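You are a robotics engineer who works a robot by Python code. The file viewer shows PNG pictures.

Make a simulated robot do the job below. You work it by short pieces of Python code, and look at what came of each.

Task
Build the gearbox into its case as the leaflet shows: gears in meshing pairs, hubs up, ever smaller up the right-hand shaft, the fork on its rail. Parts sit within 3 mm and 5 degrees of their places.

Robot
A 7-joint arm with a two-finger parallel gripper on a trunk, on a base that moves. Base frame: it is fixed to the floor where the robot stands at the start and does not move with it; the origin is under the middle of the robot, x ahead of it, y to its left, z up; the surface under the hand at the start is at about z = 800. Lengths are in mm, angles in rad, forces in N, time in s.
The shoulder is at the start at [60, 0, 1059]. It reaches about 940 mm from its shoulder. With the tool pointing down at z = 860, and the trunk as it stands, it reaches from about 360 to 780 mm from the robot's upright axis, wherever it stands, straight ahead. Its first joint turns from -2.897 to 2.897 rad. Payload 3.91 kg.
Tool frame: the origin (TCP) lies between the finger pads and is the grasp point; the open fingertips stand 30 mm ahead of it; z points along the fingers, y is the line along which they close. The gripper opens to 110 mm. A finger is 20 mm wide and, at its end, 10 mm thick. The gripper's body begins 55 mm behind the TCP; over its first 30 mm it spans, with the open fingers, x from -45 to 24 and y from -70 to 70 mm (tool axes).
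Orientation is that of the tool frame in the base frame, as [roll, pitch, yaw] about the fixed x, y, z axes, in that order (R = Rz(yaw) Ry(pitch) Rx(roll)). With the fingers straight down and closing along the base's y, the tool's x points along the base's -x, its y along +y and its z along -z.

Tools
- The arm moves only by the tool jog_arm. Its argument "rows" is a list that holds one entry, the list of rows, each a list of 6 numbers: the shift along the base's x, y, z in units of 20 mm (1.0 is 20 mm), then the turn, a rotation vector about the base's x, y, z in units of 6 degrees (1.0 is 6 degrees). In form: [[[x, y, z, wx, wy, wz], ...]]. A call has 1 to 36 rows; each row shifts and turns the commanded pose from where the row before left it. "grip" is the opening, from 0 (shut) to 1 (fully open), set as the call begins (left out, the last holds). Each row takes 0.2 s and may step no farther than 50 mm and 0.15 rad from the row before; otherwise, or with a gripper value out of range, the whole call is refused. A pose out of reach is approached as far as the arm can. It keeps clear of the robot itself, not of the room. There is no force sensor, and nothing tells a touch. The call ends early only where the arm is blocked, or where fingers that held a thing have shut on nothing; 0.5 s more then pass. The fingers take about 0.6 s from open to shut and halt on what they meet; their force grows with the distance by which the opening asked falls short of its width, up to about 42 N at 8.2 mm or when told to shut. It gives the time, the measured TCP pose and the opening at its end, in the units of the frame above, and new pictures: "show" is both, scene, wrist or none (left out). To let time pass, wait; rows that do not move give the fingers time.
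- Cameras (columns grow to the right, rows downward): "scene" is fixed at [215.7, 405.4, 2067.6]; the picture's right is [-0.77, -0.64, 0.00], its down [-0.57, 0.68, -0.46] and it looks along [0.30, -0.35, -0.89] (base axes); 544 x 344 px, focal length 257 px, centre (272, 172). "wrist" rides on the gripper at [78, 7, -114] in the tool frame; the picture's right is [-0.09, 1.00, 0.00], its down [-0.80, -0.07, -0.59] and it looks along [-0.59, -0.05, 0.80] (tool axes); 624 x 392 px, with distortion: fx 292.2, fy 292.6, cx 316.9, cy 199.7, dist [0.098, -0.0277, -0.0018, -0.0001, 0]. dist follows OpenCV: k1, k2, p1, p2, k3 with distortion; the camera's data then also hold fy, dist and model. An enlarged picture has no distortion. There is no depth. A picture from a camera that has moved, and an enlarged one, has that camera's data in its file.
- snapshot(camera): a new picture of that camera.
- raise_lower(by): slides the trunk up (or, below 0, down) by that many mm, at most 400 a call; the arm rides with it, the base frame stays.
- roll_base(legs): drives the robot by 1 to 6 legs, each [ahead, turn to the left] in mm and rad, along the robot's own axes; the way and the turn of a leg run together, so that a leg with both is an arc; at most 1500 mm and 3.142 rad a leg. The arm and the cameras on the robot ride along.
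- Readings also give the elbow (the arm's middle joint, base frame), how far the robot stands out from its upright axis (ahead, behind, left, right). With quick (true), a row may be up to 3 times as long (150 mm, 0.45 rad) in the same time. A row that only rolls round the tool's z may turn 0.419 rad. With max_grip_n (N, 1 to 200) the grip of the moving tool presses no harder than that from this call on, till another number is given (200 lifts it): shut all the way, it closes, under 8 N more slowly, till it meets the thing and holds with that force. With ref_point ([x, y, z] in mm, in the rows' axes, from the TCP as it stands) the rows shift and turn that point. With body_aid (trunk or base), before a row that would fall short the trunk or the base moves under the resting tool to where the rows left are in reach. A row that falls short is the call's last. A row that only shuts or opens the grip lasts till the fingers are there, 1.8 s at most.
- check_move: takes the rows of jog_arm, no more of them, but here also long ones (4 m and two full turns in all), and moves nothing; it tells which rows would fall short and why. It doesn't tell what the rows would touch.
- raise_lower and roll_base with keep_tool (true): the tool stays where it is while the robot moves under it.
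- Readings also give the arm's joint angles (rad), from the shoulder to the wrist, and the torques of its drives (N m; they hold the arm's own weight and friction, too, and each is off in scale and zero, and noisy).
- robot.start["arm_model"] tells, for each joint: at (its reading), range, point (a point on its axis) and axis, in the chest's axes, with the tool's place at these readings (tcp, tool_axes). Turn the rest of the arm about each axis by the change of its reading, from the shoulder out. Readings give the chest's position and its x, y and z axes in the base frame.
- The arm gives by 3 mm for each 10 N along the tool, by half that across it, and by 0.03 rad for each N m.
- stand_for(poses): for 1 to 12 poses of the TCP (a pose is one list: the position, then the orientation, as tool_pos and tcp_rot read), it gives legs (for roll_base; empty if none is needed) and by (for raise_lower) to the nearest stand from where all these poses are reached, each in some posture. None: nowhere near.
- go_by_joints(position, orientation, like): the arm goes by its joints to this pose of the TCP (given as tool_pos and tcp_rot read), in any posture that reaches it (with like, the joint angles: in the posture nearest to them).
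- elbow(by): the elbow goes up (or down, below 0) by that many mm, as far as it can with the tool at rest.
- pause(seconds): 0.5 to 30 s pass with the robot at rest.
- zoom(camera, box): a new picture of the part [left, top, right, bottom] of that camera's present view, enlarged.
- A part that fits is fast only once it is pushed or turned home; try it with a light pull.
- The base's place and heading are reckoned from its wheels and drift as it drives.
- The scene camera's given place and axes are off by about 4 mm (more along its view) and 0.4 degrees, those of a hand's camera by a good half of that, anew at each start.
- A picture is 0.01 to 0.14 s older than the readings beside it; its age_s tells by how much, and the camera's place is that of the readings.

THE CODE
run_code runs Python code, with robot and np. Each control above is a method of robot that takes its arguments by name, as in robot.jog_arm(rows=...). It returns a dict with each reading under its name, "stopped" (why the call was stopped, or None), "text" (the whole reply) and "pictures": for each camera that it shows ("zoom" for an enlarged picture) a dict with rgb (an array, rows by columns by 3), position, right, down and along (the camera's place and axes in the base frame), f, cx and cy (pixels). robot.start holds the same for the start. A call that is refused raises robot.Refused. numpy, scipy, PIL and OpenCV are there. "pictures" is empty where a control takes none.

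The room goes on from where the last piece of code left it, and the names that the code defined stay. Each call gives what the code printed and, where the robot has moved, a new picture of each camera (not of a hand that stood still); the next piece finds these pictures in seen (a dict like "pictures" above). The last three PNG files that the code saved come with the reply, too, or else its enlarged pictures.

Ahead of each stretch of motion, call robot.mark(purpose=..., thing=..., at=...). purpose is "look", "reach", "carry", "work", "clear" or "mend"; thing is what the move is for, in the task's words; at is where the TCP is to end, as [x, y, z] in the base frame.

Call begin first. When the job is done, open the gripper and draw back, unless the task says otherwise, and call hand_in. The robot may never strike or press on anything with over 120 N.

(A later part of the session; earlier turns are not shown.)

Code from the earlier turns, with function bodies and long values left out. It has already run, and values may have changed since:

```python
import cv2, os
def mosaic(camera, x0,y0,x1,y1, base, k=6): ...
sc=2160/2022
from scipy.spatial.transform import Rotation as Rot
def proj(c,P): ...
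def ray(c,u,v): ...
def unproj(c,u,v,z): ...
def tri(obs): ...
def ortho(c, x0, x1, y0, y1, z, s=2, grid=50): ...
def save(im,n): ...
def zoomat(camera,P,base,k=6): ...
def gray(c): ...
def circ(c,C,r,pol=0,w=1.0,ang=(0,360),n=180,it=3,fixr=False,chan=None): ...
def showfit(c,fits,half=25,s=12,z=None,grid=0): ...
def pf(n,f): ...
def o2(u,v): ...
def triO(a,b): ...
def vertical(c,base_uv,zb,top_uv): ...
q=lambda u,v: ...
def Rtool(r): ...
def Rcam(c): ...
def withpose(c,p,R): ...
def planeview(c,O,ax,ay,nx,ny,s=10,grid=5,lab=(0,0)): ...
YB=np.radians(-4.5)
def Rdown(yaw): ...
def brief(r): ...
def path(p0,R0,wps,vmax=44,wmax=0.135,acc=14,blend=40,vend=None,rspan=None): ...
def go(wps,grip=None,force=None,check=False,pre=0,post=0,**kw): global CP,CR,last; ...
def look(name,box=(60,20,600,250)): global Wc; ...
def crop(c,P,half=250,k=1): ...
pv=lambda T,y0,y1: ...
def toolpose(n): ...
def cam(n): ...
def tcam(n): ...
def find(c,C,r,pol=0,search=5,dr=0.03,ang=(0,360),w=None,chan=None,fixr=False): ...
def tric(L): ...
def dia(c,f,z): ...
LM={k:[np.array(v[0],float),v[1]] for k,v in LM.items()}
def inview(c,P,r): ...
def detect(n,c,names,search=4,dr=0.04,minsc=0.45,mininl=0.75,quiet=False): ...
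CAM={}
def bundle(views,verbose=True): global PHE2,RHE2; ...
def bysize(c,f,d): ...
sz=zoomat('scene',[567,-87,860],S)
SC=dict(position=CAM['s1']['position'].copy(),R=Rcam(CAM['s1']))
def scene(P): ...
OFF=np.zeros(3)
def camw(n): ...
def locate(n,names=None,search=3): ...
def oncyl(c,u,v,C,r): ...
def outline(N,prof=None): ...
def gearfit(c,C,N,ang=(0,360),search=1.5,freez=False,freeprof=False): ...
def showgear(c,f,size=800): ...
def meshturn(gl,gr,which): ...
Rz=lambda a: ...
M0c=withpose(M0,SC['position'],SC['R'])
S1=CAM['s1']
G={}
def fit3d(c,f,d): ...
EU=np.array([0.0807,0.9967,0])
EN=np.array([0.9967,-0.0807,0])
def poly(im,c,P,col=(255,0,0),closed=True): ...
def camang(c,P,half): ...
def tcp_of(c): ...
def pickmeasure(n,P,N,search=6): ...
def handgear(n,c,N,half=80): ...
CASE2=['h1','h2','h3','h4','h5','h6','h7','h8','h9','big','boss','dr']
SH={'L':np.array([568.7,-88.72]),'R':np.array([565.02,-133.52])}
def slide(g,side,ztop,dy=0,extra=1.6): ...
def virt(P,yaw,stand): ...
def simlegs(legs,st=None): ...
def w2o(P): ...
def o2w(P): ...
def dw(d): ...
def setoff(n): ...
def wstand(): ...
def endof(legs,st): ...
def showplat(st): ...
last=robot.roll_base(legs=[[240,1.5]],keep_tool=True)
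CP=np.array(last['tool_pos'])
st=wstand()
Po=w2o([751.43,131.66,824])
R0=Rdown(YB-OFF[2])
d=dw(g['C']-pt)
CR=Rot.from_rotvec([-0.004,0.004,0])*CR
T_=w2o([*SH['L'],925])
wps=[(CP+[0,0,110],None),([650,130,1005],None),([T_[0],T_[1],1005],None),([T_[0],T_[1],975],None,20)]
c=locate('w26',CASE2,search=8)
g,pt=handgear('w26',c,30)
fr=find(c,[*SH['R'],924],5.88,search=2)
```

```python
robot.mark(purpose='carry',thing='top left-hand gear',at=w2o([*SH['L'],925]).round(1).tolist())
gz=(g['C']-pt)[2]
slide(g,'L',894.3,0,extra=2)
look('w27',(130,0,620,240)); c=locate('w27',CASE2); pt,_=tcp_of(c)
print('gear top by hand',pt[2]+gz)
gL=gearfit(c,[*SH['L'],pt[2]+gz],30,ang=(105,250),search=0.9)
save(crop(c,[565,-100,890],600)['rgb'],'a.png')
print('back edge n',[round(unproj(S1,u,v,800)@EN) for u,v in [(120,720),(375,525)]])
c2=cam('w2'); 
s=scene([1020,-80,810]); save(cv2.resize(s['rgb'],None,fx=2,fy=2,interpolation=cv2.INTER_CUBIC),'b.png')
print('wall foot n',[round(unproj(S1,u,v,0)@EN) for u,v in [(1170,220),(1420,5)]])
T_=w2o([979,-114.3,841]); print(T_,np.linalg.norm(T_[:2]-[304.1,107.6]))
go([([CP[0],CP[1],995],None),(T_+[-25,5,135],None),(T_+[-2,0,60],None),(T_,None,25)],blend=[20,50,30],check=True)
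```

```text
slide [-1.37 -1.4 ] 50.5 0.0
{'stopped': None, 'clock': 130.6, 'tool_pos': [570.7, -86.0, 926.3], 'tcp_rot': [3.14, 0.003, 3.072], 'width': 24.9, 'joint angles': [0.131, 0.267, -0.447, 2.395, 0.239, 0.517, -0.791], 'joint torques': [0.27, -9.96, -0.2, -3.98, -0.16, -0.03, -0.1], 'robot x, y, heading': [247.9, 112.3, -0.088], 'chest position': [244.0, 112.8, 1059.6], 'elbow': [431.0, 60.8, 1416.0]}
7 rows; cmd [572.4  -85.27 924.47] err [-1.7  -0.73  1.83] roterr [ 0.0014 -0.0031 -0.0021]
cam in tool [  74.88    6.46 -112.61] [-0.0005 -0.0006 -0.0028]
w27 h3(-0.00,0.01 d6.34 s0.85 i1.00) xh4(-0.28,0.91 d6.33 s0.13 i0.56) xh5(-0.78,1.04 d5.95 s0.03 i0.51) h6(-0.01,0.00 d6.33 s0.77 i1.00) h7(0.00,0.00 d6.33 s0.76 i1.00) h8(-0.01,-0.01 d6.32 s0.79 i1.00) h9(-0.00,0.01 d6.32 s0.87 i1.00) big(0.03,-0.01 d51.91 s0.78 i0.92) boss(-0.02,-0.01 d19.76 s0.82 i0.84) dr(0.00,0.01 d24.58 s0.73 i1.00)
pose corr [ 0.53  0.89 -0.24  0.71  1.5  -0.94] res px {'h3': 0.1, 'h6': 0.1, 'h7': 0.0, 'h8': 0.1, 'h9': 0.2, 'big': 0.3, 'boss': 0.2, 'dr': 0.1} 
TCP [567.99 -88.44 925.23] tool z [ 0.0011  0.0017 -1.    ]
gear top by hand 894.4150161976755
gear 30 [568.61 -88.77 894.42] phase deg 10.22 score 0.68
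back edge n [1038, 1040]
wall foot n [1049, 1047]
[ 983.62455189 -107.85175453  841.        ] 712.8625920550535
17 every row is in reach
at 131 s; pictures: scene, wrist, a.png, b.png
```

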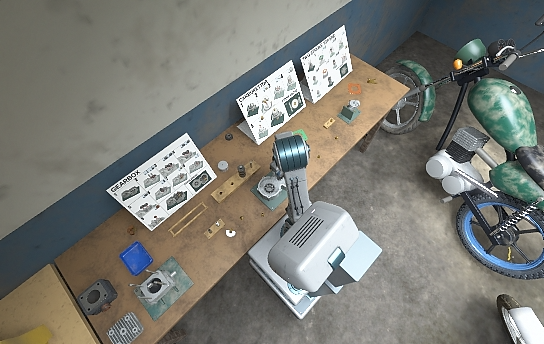

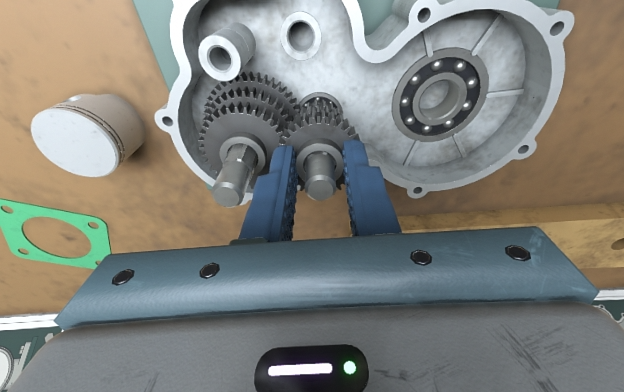

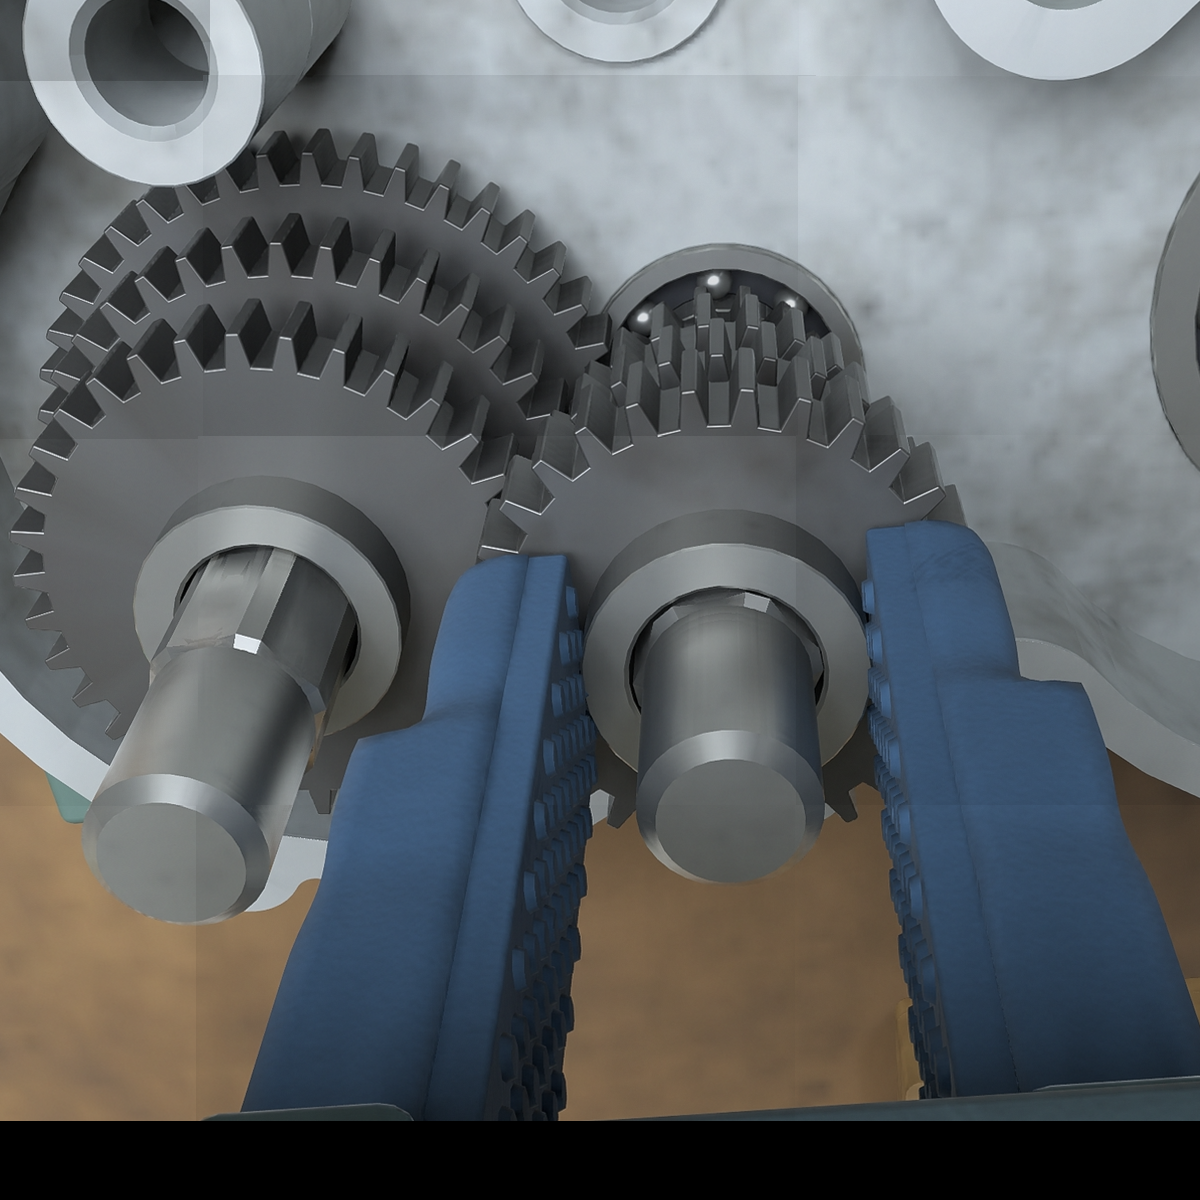

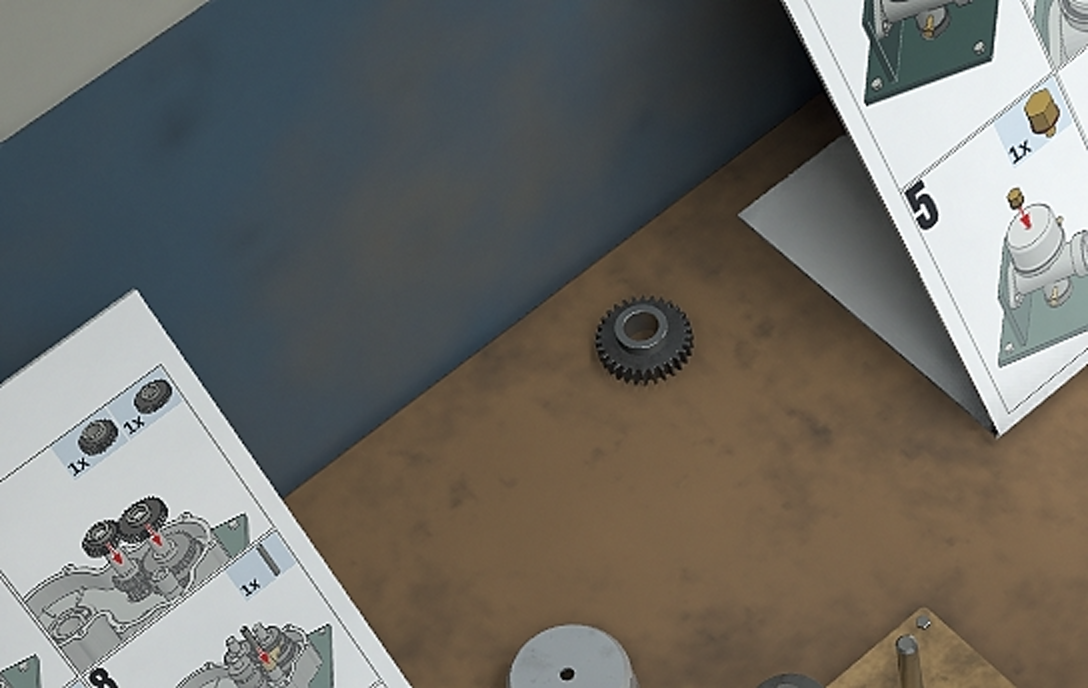

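```python
szc=withpose(sz,SC['position'],SC['R']); p4,R4=tcp_of(CAM['w4'])
for dz in (60,70,80,90): 
    print(dz,(R4.T@(unproj(szc,221.7,58,p4[2]+dz)-p4)).round(0),(R4.T@(unproj(szc,221,35.3,p4[2]+dz+32)-p4)).round(0))
s=scene(pt+[0,0,90]); cc=crop(s,pt+[0,0,90],130,4); im=cc['rgb'].copy(); _,Rt=tcp_of(c)
for z in (-70,-110): poly(im,cc,pt+np.array([[-45,-20,z],[-45,20,z],[-24,20,z],[-24,-20,z]])@Rt.T,(255,255,0))
poly(im,cc,pt+np.array([[-24,-55,-55],[-24,55,-55],[24,55,-55],[24,-55,-55]])@Rt.T,(255,0,0))
save(im,'a.png')
```

```text
60 [-43.  14. -60.] [-45.  13. -92.]
70 [-39.  18. -70.] [ -40.   17. -102.]
80 [-35.  22. -80.] [ -36.   22. -112.]
90 [-31.  26. -90.] [ -32.   26. -122.]
at 131 s; pictures: a.png
```

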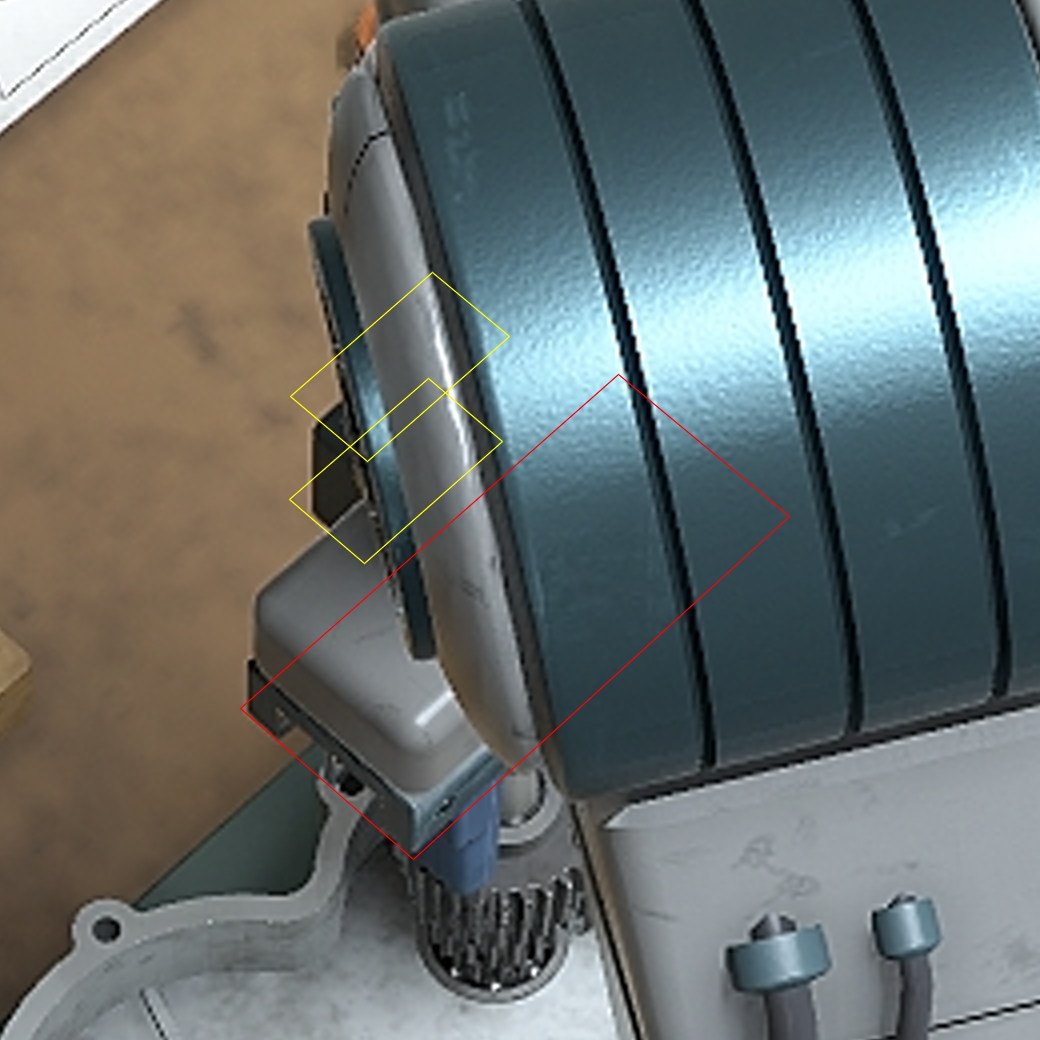

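```python
robot.mark(purpose='clear',thing='top left-hand gear',at=[CP[0],CP[1],962])
go([([CP[0],CP[1],962],None)],grip=35,vend=20,pre=1)
robot.mark(purpose='reach',thing='top right-hand gear',at=T_.round(1).tolist())
go([([CP[0],CP[1],998],None),(T_+[-30,8,130],None),(T_+[-5,2,70],None),(T_+[-3,0,19],None,25)],blend=[18,50,25],grip=40)
look('w28',(160,20,480,240)); g,f,pt=pickmeasure('w28',G['gA'],30,search=8)
```

```text
{'stopped': None, 'clock': 132.2, 'tool_pos': [571.6, -85.6, 961.8], 'tcp_rot': [3.14, 0.003, 3.072], 'width': 34.9, 'joint angles': [0.082, 0.173, -0.489, 2.367, 0.141, 0.627, -0.698], 'joint torques': [1.01, -10.08, -0.13, -5.19, 0.03, -0.03, -0.1], 'robot x, y, heading': [247.9, 112.3, -0.088], 'chest position': [245.0, 112.8, 1058.9], 'elbow': [397.3, 74.1, 1426.5]}
4 rows; cmd [572.4  -85.27 962.  ] err [-0.8  -0.33 -0.2 ] roterr [ 0.0014 -0.0031 -0.0021]
{'stopped': None, 'clock': 135.8, 'tool_pos': [980.2, -110.4, 858.9], 'tcp_rot': [3.14, 0.003, 3.072], 'width': 39.6, 'joint angles': [0.119, 1.241, -0.314, 0.71, 0.319, 1.222, -0.354], 'joint torques': [0.96, -27.59, -1.12, -7.16, -0.04, 0.08, -0.04], 'robot x, y, heading': [247.8, 112.3, -0.088], 'chest position': [243.7, 112.6, 1059.9], 'elbow': [662.2, 23.5, 1148.7]}
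16 rows; cmd [ 980.62 -107.85  860.  ] err [-0.42 -2.55 -1.1 ] roterr [ 0.0014 -0.0031 -0.0021]
cam in tool [  76.21    8.38 -114.42] [-0.0014 -0.0001 -0.0007]
hub [ 978.54 -115.57  817.  ] d=25.93 med=0.020 inl=0.92
3d (array([ 978.82, -115.62,  816.78]), array([-0.24,  0.06]))
gear 30 [ 978.33 -115.54  810.64] phase deg 2.64 score 0.66
TCP [ 976.29 -116.32  859.08] tool z [ 0.0024  0.0015 -1.    ] gear top - TCP [  2.04   0.77 -48.45]
at 136 s; pictures: scene, wrist, a.png
```

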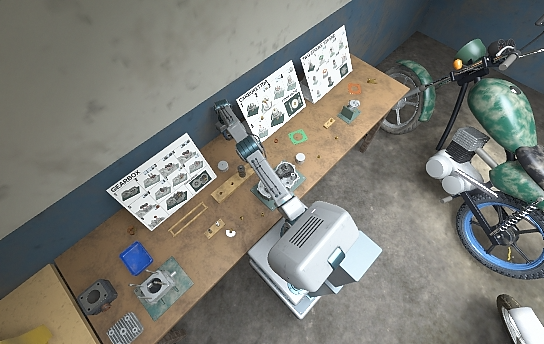

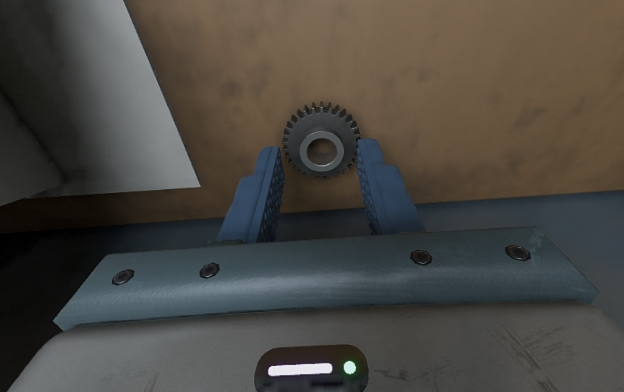

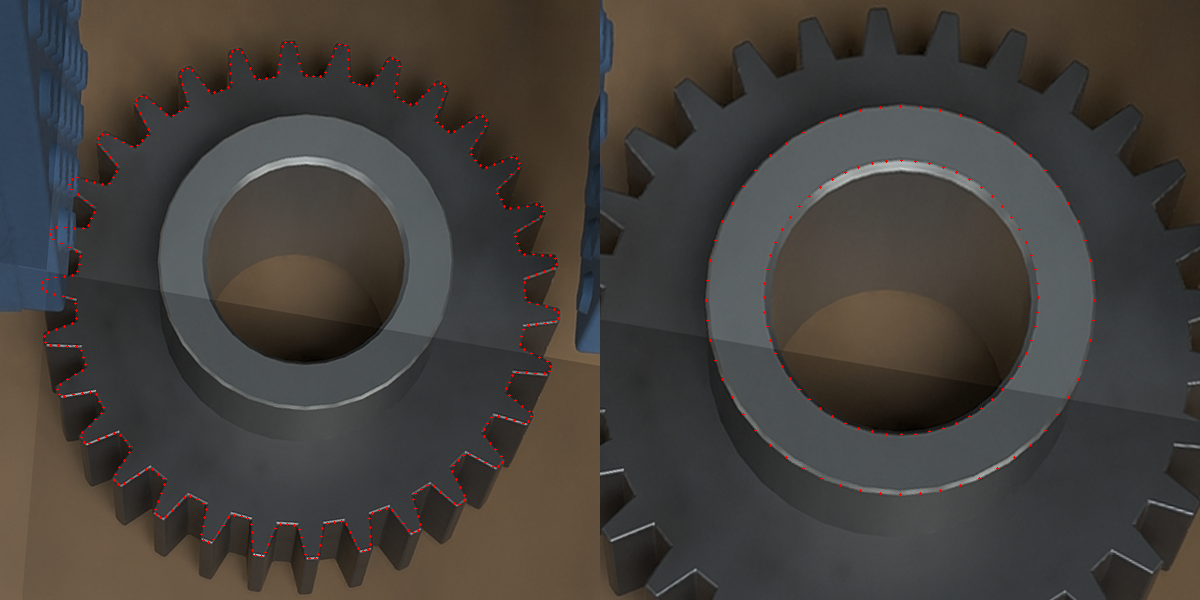

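```python
d=dw(g['C']-pt)
go([(CP+[d[0],d[1],d[2]+30.4],None)],vmax=10)
go([],grip=0,pre=1)
assert 23<last['width']<28
dy=meshturn(gL,g,'R'); print(np.degrees(dy))
T_=w2o([*SH['R'],925])+[0,0.5,0]
robot.mark(purpose='carry',thing='top right-hand gear',at=T_.round(1).tolist())
go([(CP+[-4,2,60],None),([700,-122,1003],None),([T_[0],T_[1],1003],Rz(dy)*CR),([T_[0],T_[1],974],None,20)],blend=[30,60,20])
look('w29',(130,0,620,240)); c=locate('w29',CASE2); g,pt=handgear('w29',c,30)
gL=gearfit(c,[*SH['L'],894.4],30,ang=(80,250),search=0.9,freez=True); print(np.degrees(meshturn(gL,g,'R')))
save(crop(c,[565,-115,900],600)['rgb'],'a.png')
```

```text
{'stopped': None, 'clock': 136.7, 'tool_pos': [982.7, -108.5, 841.4], 'tcp_rot': [3.14, 0.003, 3.072], 'width': 39.6, 'joint angles': [0.12, 1.271, -0.311, 0.696, 0.319, 1.204, -0.351], 'joint torques': [0.9, -28.47, -1.36, -6.59, -0.04, -0.05, -0.1], 'robot x, y, heading': [247.9, 112.3, -0.088], 'chest position': [244.0, 112.5, 1059.9], 'elbow': [667.6, 17.3, 1138.2]}
3 rows; cmd [ 982.65 -107.06  841.95] err [ 0.05 -1.44 -0.55] roterr [ 0.0014 -0.0031 -0.0021]
{'stopped': None, 'clock': 137.2, 'tool_pos': [982.9, -108.4, 841.6], 'tcp_rot': [3.14, 0.003, 3.072], 'width': 25.0, 'joint angles': [0.12, 1.272, -0.311, 0.695, 0.319, 1.206, -0.349], 'joint torques': [1.0, -27.44, -1.46, -6.68, -0.15, 0.05, -0.06], 'robot x, y, heading': [247.9, 112.3, -0.088], 'chest position': [243.8, 112.5, 1059.9], 'elbow': [667.6, 17.3, 1138.2]}
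1 rows; cmd [ 982.65 -107.06  841.95] err [ 0.25 -1.34 -0.35] roterr [ 0.0014 -0.0031 -0.0021]
-4.118605519743343
{'stopped': None, 'clock': 140.7, 'tool_pos': [570.2, -130.4, 973.2], 'tcp_rot': [3.134, -0.004, 2.998], 'width': 25.0, 'joint angles': [0.143, 0.218, -0.55, 2.272, 0.183, 0.698, -0.768], 'joint torques': [0.78, -11.58, -0.44, -5.35, -0.02, -0.08, -0.1], 'robot x, y, heading': [247.9, 112.3, -0.088], 'chest position': [243.7, 112.4, 1059.7], 'elbow': [405.2, 61.3, 1419.1]}
15 rows; cmd [ 569.91 -130.01  974.  ] err [ 0.29 -0.39 -0.8 ] roterr [ 0.0081  0.0029 -0.0042]
cam in tool [  78.03    7.73 -112.93] [-0.0009 -0.0013 -0.0031]
w29 h3(-0.01,-0.02 d6.30 s0.86 i1.00) xh4(-0.94,-1.39 d6.00 s0.01 i0.57) xh5(0.24,-0.87 d6.20 s0.24 i0.36) h6(-0.01,-0.02 d6.30 s0.79 i1.00) h7(-0.01,0.01 d6.34 s0.78 i1.00) big(0.01,-0.00 d51.91 s0.79 i0.98) boss(0.01,0.01 d19.59 s0.78 i0.93)
pose corr [ 0.11 -0.21 -0.17  0.4  -1.1  -1.38] res px {'h3': 0.2, 'h6': 0.2, 'h7': 0.2, 'big': 0.1, 'boss': 0.2} 
TCP [ 565.48 -133.22  972.57] tool z [-0.0018  0.0083 -1.    ]
gear 30 [ 565.69 -133.32  941.5 ] phase deg 10.16 score 0.64
bore chamfer [ 565.74 -133.37  948.5 ] d=18.18 med=0.018 inl=0.99
3d (array([ 565.99, -133.42,  948.05]), array([ 0.24, -0.48]))
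gear top - TCP [  0.21  -0.1  -31.07]
gear 30 [568.34 -88.74 894.83] phase deg 10.27 score 0.77
0.30599698393871927
at 141 s; pictures: scene, wrist, a.png
```

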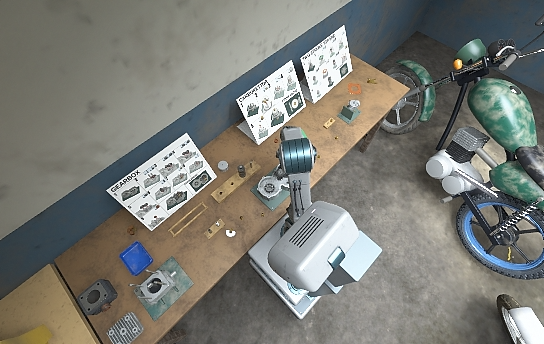

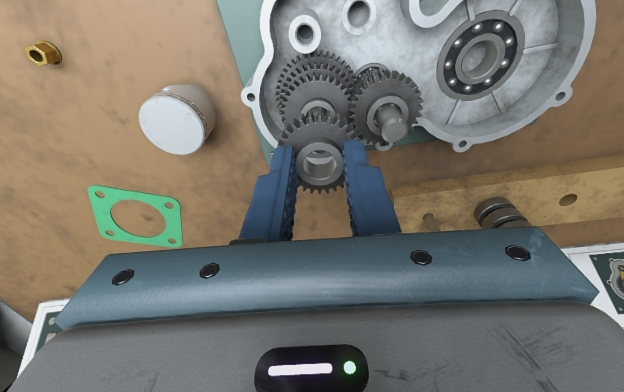

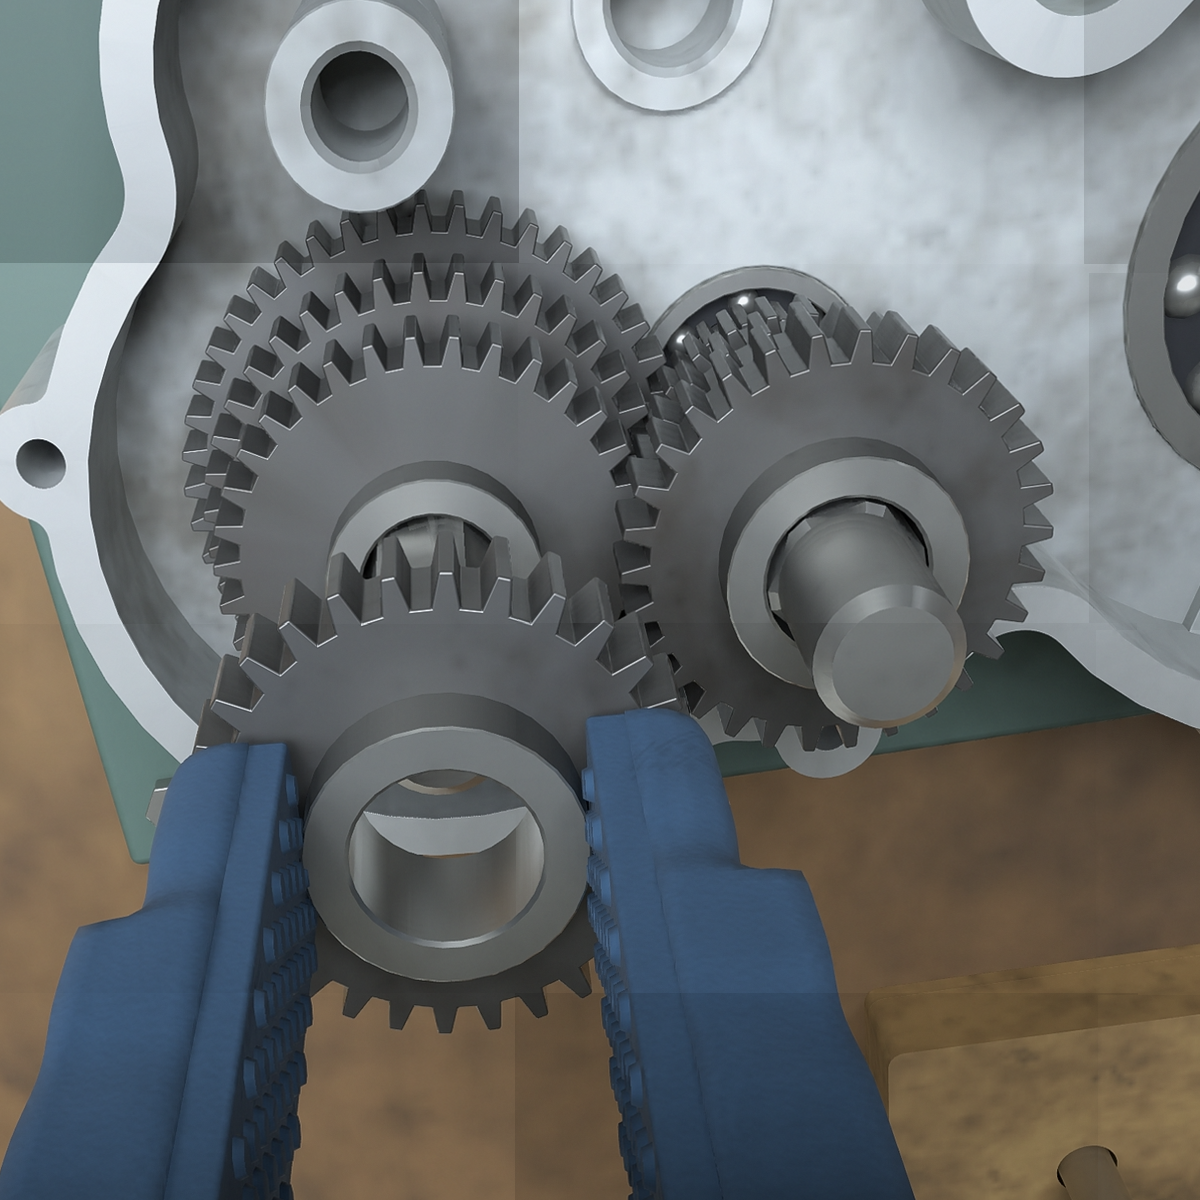

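```python
SH['R']=np.array([565.12,-133.45])
robot.mark(purpose='carry',thing='top right-hand gear',at=w2o([*SH['R'],925]).round(1).tolist())
gz=(g['C']-pt)[2]
slide(g,'R',894.5,meshturn(gL,g,'R'),extra=1.6)
look('w30',(130,0,620,240)); c=locate('w30',CASE2); pt,_=tcp_of(c)
print('gear top by hand',pt[2]+gz)
gR=gearfit(c,[*SH['R'],pt[2]+gz],30,ang=(105,250),search=0.9)
save(crop(c,[565,-115,890],600)['rgb'],'a.png')
save(np.hstack([crop(CAM['w2'],[738,23,885],600,0.75)['rgb'][::-1,::-1],crop(CAM['w3'],[738,23,885],600,0.75)['rgb'][::-1,::-1]]),'b.png')
LB=unproj(M0c,938*sc,881*sc,800); up=(148*EN+[0,0,265]); up=up/np.linalg.norm(up)
save(planeview(CAM['w2'],LB,-EU,-up,(-300,0),(-110,0),s=6.5,grid=0),'c.png')
```

```text
slide [-0.57 -0.13] 48.6 0.31
{'stopped': None, 'clock': 142.2, 'tool_pos': [568.6, -130.0, 926.5], 'tcp_rot': [3.137, 0.0, 3.006], 'width': 25.0, 'joint angles': [0.209, 0.326, -0.487, 2.314, 0.291, 0.56, -0.878], 'joint torques': [0.3, -9.82, -1.02, -3.16, -0.07, -0.27, -0.04], 'robot x, y, heading': [247.9, 112.3, -0.088], 'chest position': [243.4, 112.7, 1059.9], 'elbow': [446.6, 46.3, 1409.5]}
6 rows; cmd [ 569.34 -130.14  925.4 ] err [-0.74  0.14  1.1 ] roterr [ 0.0046 -0.0006 -0.0015]
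cam in tool [  76.21    7.28 -112.67] [-0.0019 -0.0005 -0.0015]
w30 h3(-0.03,0.01 d6.33 s0.86 i1.00) h4(0.01,-0.04 d6.31 s0.68 i0.99) xh5(-1.00,0.16 d6.11 s0.05 i0.47) h6(-0.02,-0.02 d6.32 s0.77 i1.00) h7(-0.03,0.01 d6.33 s0.75 i1.00) big(0.03,0.00 d51.91 s0.76 i0.92) boss(0.02,0.01 d19.60 s0.77 i0.97)
pose corr [ 0.01 -0.13 -0.07 -0.33 -0.38 -0.24] res px {'h3': 0.3, 'h4': 0.3, 'h6': 0.2, 'h7': 0.3, 'big': 0.3, 'boss': 0.2} 
TCP [ 564.55 -133.07  925.78] tool z [ 0.0006  0.0046 -1.    ]
gear top by hand 894.7102261836868
gear 30 [ 564.84 -133.32  894.71] phase deg 10.58 score 0.69
at 142 s; pictures: scene, wrist, a.png, b.png, c.png
```

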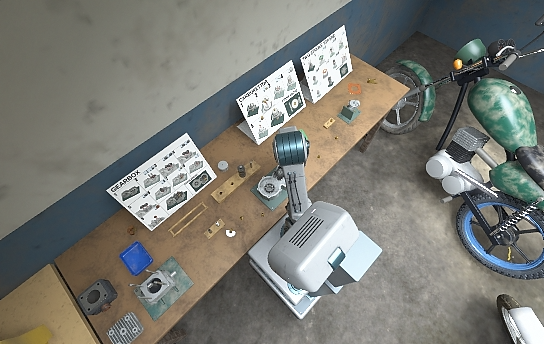

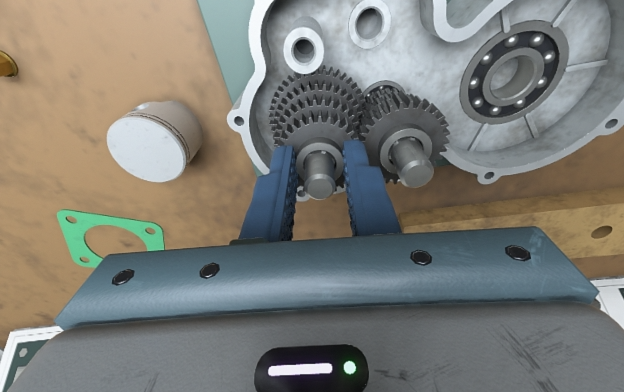

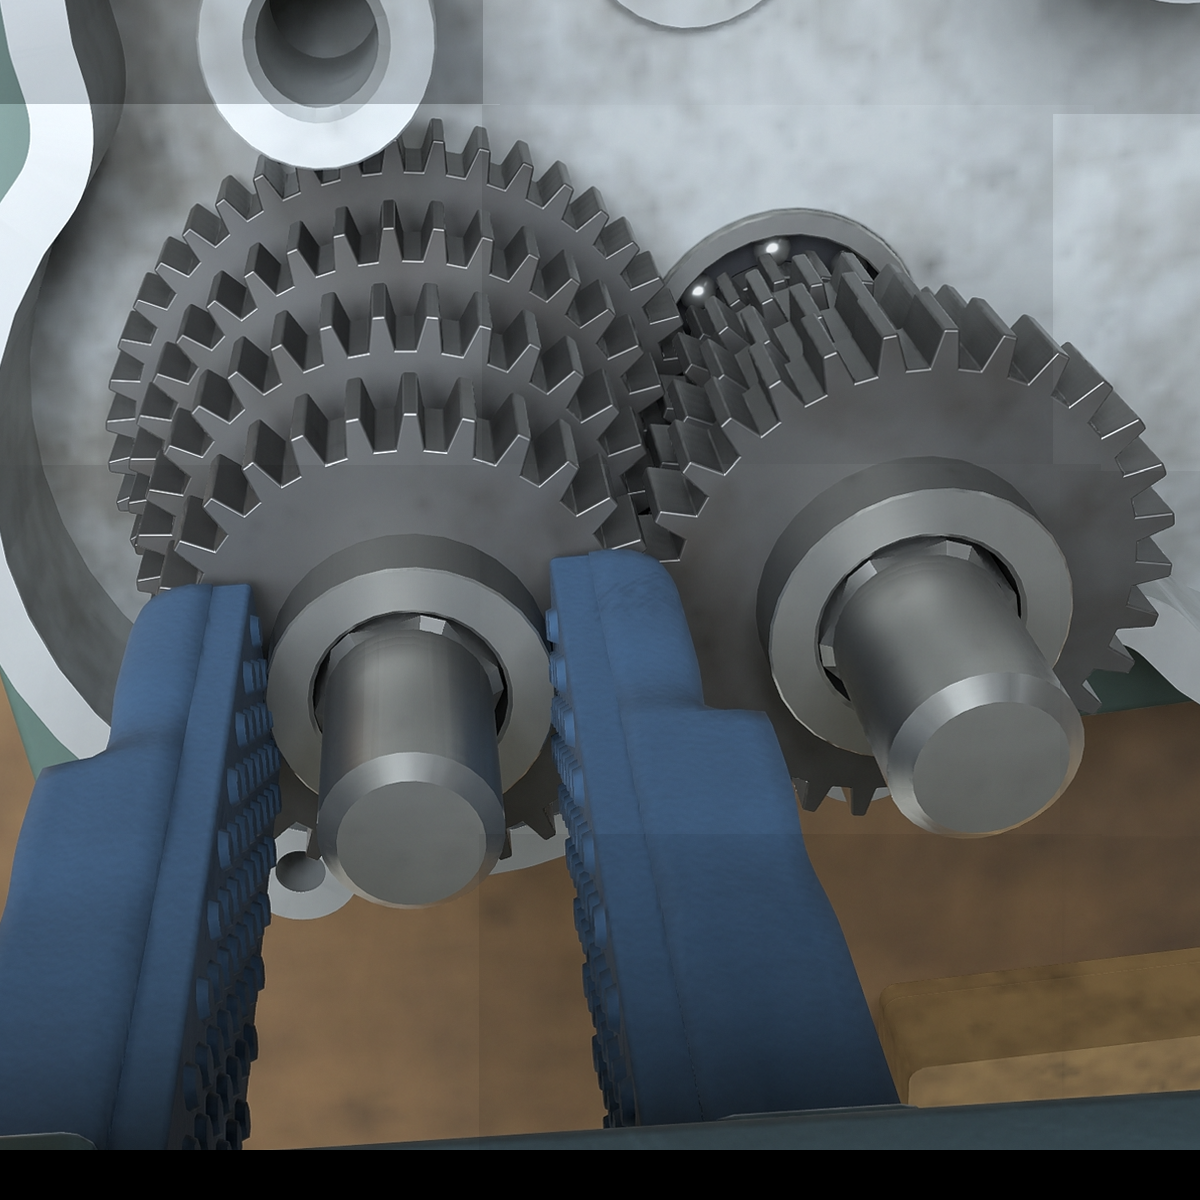

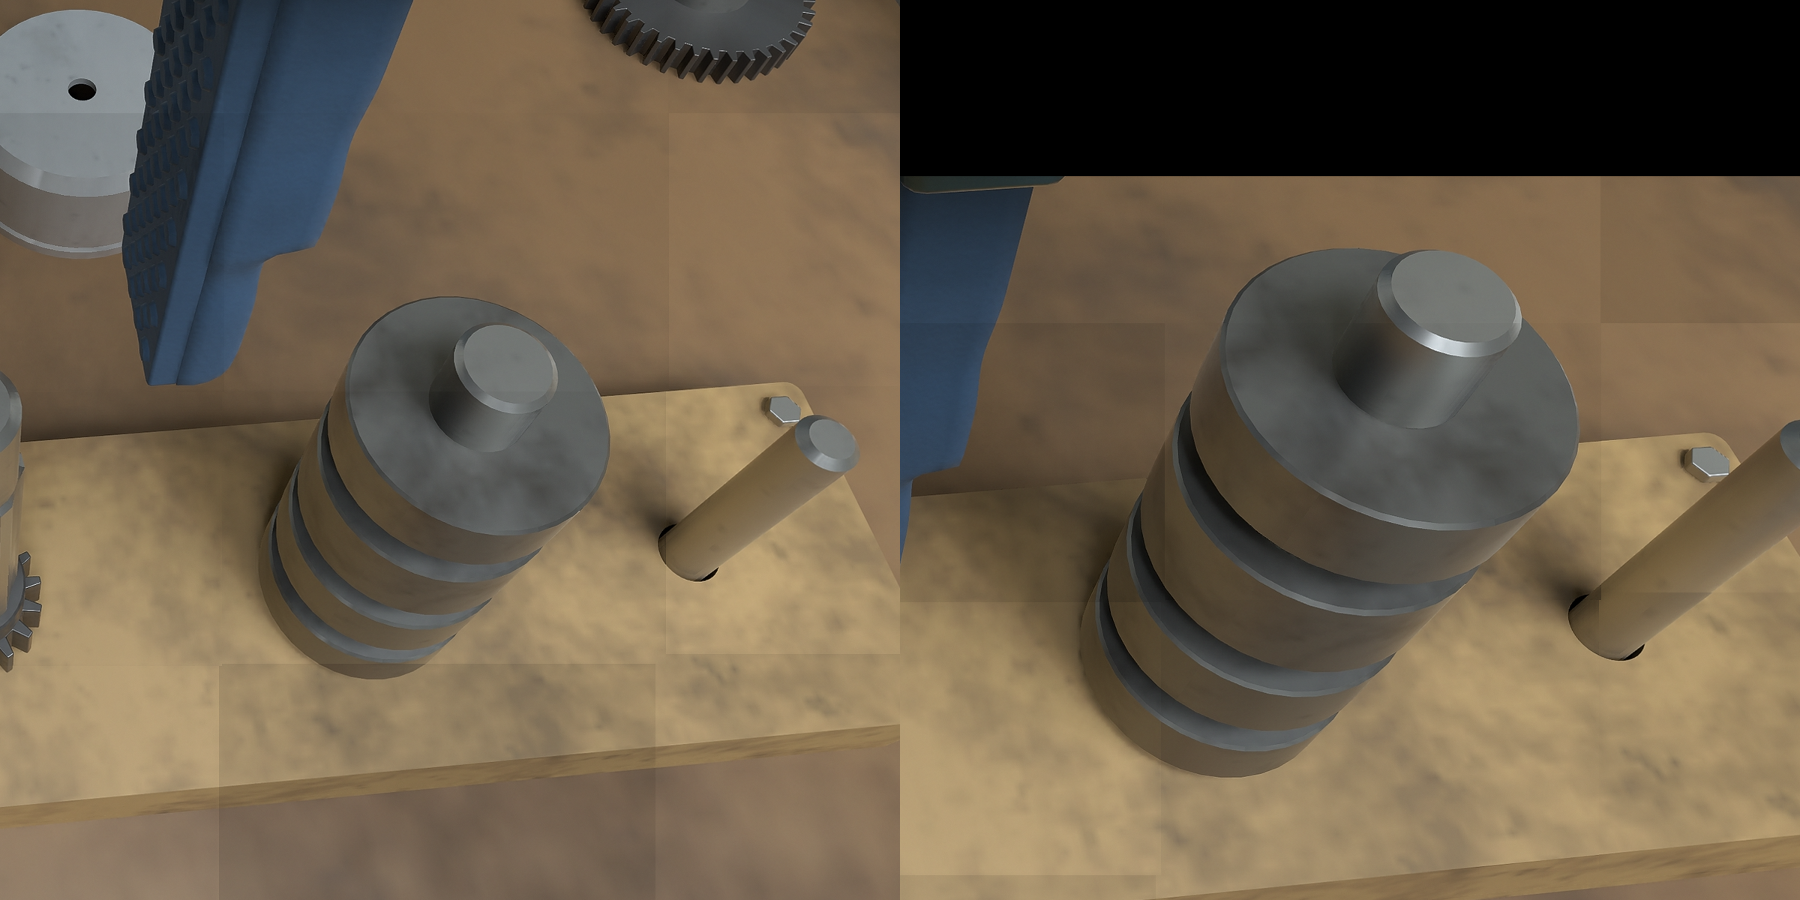

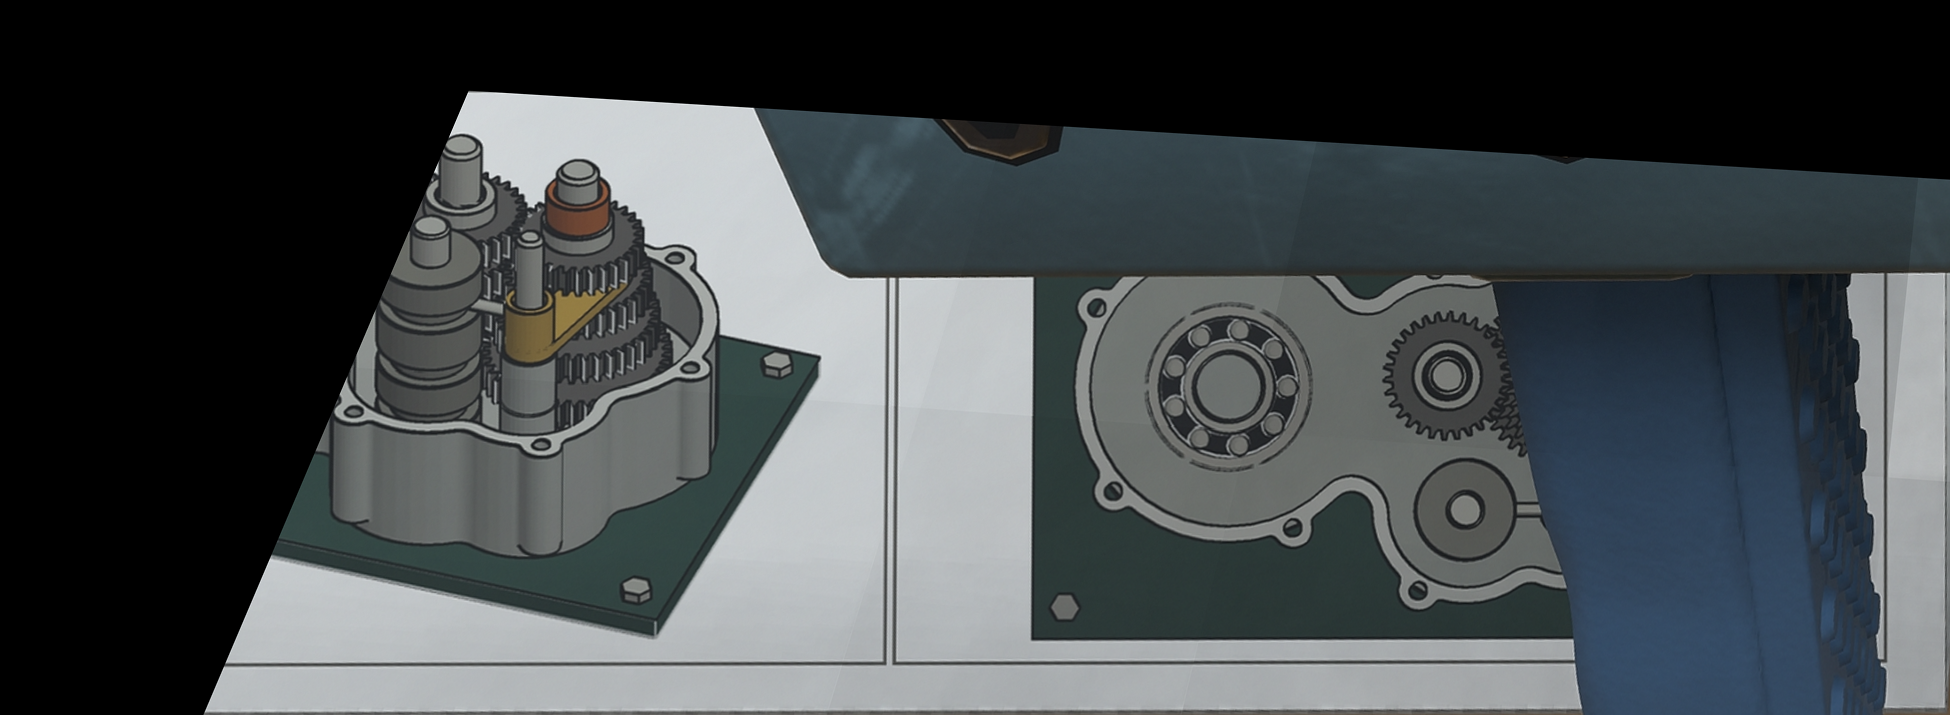

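```python
a=find(CAM['w2'],[738,23.3,900],17.6,0,search=3,dr=0.05,ang=(30,260)); b=find(CAM['w3'],[738,23.3,900],17.6,0,search=3,dr=0.05,ang=(30,260)); pf('a',a); pf('b',b); X,e=tric([(CAM['w2'],a),(CAM['w3'],b)]); print(X,e,dia(CAM['w2'],a,X[2]),dia(CAM['w3'],b,X[2]))
robot.mark(purpose='clear',thing='top right-hand gear',at=[CP[0],CP[1],962])
go([([CP[0],CP[1],962],None)],grip=33,vend=20,pre=1)
R0=Rdown(YB-OFF[2])
T_=w2o([738,23.3,906])+[0.3,1,0.7]
robot.mark(purpose='reach',thing='selector drum',at=T_.round(1).tolist())
go([([CP[0],CP[1],990],None),([T_[0],T_[1],990],R0),(T_,None,22)],blend=[14,32],grip=54)
look('w31',(100,0,520,240)); c=camw('w31'); pt,Rt=tcp_of(c)
ft=find(c,LM['drum'][0],6,search=4); P=bysize(c,ft,11.99); print('top',P,'tcp',pt,Rt[:,2])
save(crop(c,[738,23,880],550)['rgb'],'a.png')
```

```text
a [738.07  23.23 900.  ] d=36.95 med=0.021 inl=0.94
b [738.09  23.2  900.  ] d=36.93 med=0.017 inl=1.00
[738.02537678  23.28798311 900.11614804] [0.0, 0.0] 36.9215972369637 36.88944072205033
{'stopped': None, 'clock': 143.7, 'tool_pos': [569.1, -130.8, 961.9], 'tcp_rot': [3.137, 0.0, 3.006], 'width': 32.5, 'joint angles': [0.164, 0.241, -0.532, 2.288, 0.204, 0.656, -0.798], 'joint torques': [1.06, -10.97, -0.83, -5.51, -0.07, 0.01, -0.1], 'robot x, y, heading': [247.9, 112.3, -0.088], 'chest position': [243.9, 112.5, 1059.6], 'elbow': [419.7, 59.6, 1420.5]}
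4 rows; cmd [ 569.34 -130.14  962.  ] err [-0.24 -0.66 -0.1 ] roterr [ 0.0046 -0.0006 -0.0015]
{'stopped': None, 'clock': 146.5, 'tool_pos': [741.9, 29.7, 905.2], 'tcp_rot': [3.139, -0.001, 3.07], 'width': 53.4, 'joint angles': [-0.175, 0.517, -0.325, 2.037, 0.272, 0.63, -0.349], 'joint torques': [1.22, -17.29, -1.31, -5.1, -0.04, 0.03, -0.1], 'robot x, y, heading': [247.9, 112.3, -0.088], 'chest position': [243.8, 112.6, 1059.8], 'elbow': [524.2, 112.6, 1371.3]}
12 rows; cmd [741.73  28.64 906.7 ] err [ 0.17  1.06 -1.5 ] roterr [ 0.0027  0.0008 -0.0018]
cam in tool [  76.6     5.74 -114.21] [ 0.0011 -0.0014 -0.0018]
top [737.97466433  23.37791491 913.99101017] tcp [738.96175793  24.50245463 905.30306783] [-0.00096711  0.0014667  -0.99999846]
at 146 s; pictures: scene, wrist, a.png
```

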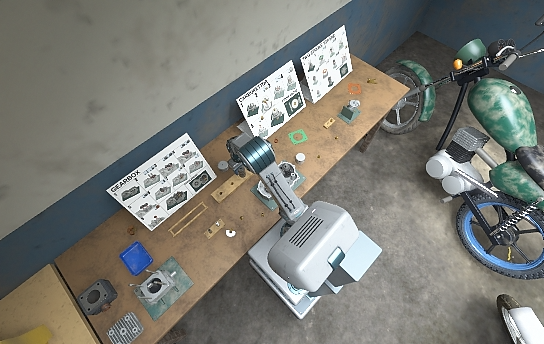

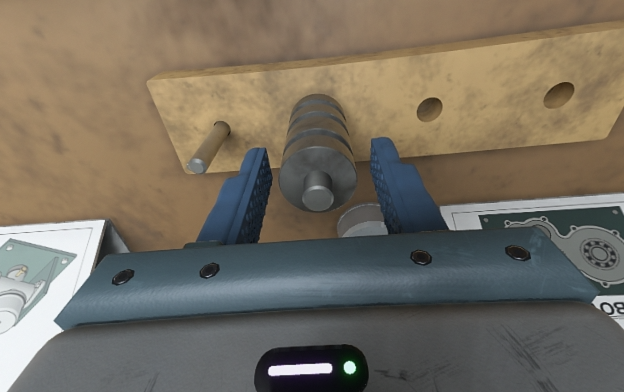

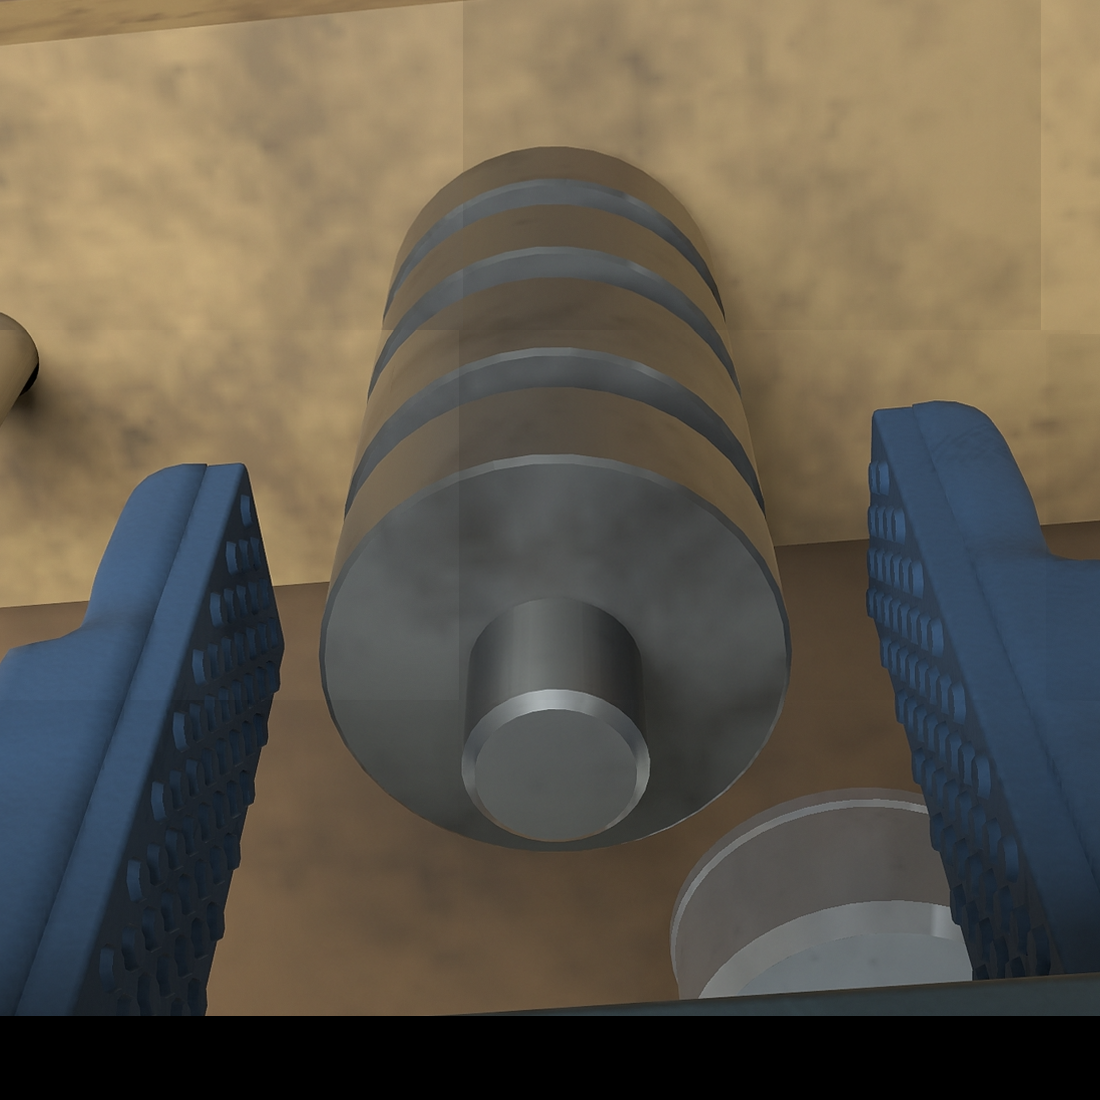

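```python
cc=crop(c,[738,23,880],550)
print([round(oncyl(cc,553,v,P,19)[2],1) for v in (147,179,205,247,277,347,387,454)])
fb=find(c,[P[0],P[1],824.5],19,0,search=1,dr=0.01,ang=(125,225),fixr=True); pf('bottom',fb); DB=fb['C']-P; print(DB)
d=dw(P-pt)
go([(CP+[d[0],d[1],0],None)],grip=0)
assert 34<last['width']<40
T_=w2o([518.24,-91.52,915.3])
wps=[(CP+[0,0,140],None),([T_[0],T_[1],1050],None),([T_[0],T_[1],951],None,24)]
go(wps,blend=[70,22],check=True)
robot.mark(purpose='carry',thing='selector drum',at=T_.round(1).tolist())
go(wps,blend=[70,22],pre=1)
look('w32',(100,0,620,240)); c=locate('w32',CASE2); pt,Rt=tcp_of(c)
ft=find(c,pt+[0,0,8.7],6,search=4); P=bysize(c,ft,11.99); print('top',P,P-pt)
f2=find(c,P-[0,0,14],18.45,search=1,dr=0.01,ang=[(115,235)]); pf('body top',f2)
fb=find(c,P+DB,19,0,search=2,dr=0.01,ang=(125,225),fixr=True); pf('bottom',fb); print('bottom centre',fb['C']-DB*[1,1,0])
save(crop(c,[518,-95,900],700)['rgb'],'a.png')
```

```text
[np.float64(825.5), np.float64(836.3), np.float64(844.3), np.float64(856.2), np.float64(863.9), np.float64(879.8), np.float64(887.8), np.float64(899.7)]
bottom [738.16  23.4  824.5 ] d=38.00 med=0.021 inl=1.00
[  0.18934488   0.02365043 -89.49101017]
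{'stopped': None, 'clock': 147.1, 'tool_pos': [740.2, 27.6, 907.9], 'tcp_rot': [3.139, 0.002, 3.071], 'width': 37.6, 'joint angles': [-0.168, 0.511, -0.321, 2.044, 0.276, 0.625, -0.358], 'joint torques': [1.49, -16.83, -1.82, -3.9, -0.24, 0.14, -0.13], 'robot x, y, heading': [247.9, 112.3, -0.088], 'chest position': [243.8, 112.6, 1059.8], 'elbow': [522.6, 111.5, 1372.1]}
1 rows; cmd [740.76  27.51 906.7 ] err [-0.56  0.09  1.2 ] roterr [ 0.0024 -0.0022 -0.0008]
15 every row is in reach
{'stopped': None, 'clock': 150.7, 'tool_pos': [522.4, -90.7, 949.8], 'tcp_rot': [-3.14, 0.0, 3.07], 'width': 37.6, 'joint angles': [0.051, 0.134, -0.628, 2.482, 0.15, 0.557, -0.819], 'joint torques': [1.12, -9.54, 0.03, -5.86, -0.04, 0.09, -0.09], 'robot x, y, heading': [247.8, 112.3, -0.088], 'chest position': [244.0, 112.5, 1059.8], 'elbow': [377.9, 72.4, 1429.6]}
16 rows; cmd [522.68 -89.09 951.  ] err [-0.28 -1.61 -1.2 ] roterr [-0.0016  0.0001 -0.0018]
cam in tool [  76.34    7.38 -113.81] [-0.0026 -0.001  -0.0036]
w32 h1(0.05,-0.01 d6.34 s0.86 i1.00) h2(-0.02,-0.05 d6.32 s0.88 i1.00) h3(-0.01,-0.01 d6.31 s0.83 i1.00) xh4(0.66,0.82 d6.52 s0.05 i0.42) xh5(-0.21,0.65 d6.19 s0.00 i0.54) xh6(-0.41,0.26 d6.00 s0.12 i0.47) h7(-0.02,0.02 d6.36 s0.76 i1.00) h8(0.00,-0.01 d6.31 s0.78 i1.00) h9(-0.01,-0.00 d6.32 s0.84 i1.00) big(0.04,0.00 d51.89 s0.74 i0.96) boss(-0.02,0.07 d19.95 s0.82 i0.92) xdr(-0.56,0.10 d24.81 s0.23 i0.64)
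pose corr [ 0.08  0.43 -0.    1.71  1.08 -0.44] res px {'h1': 0.5, 'h2': 0.5, 'h3': 0.1, 'h7': 0.2, 'h8': 0.1, 'h9': 0.1, 'big': 0.2, 'boss': 0.6} 
TCP [518.57 -92.44 949.59] tool z [-0.0014  0.0008 -1.    ]
top [517.13055235 -92.43224922 959.35332246] [-1.43805902  0.01181827  9.76672595]
body top [516.82 -92.46 945.35] d=37.22 med=0.015 inl=1.00
bottom [518.13 -92.87 869.86] d=38.00 med=0.023 inl=0.96
bottom centre [517.94029451 -92.89373829 869.86231229]
at 151 s; pictures: scene, wrist, a.png
```

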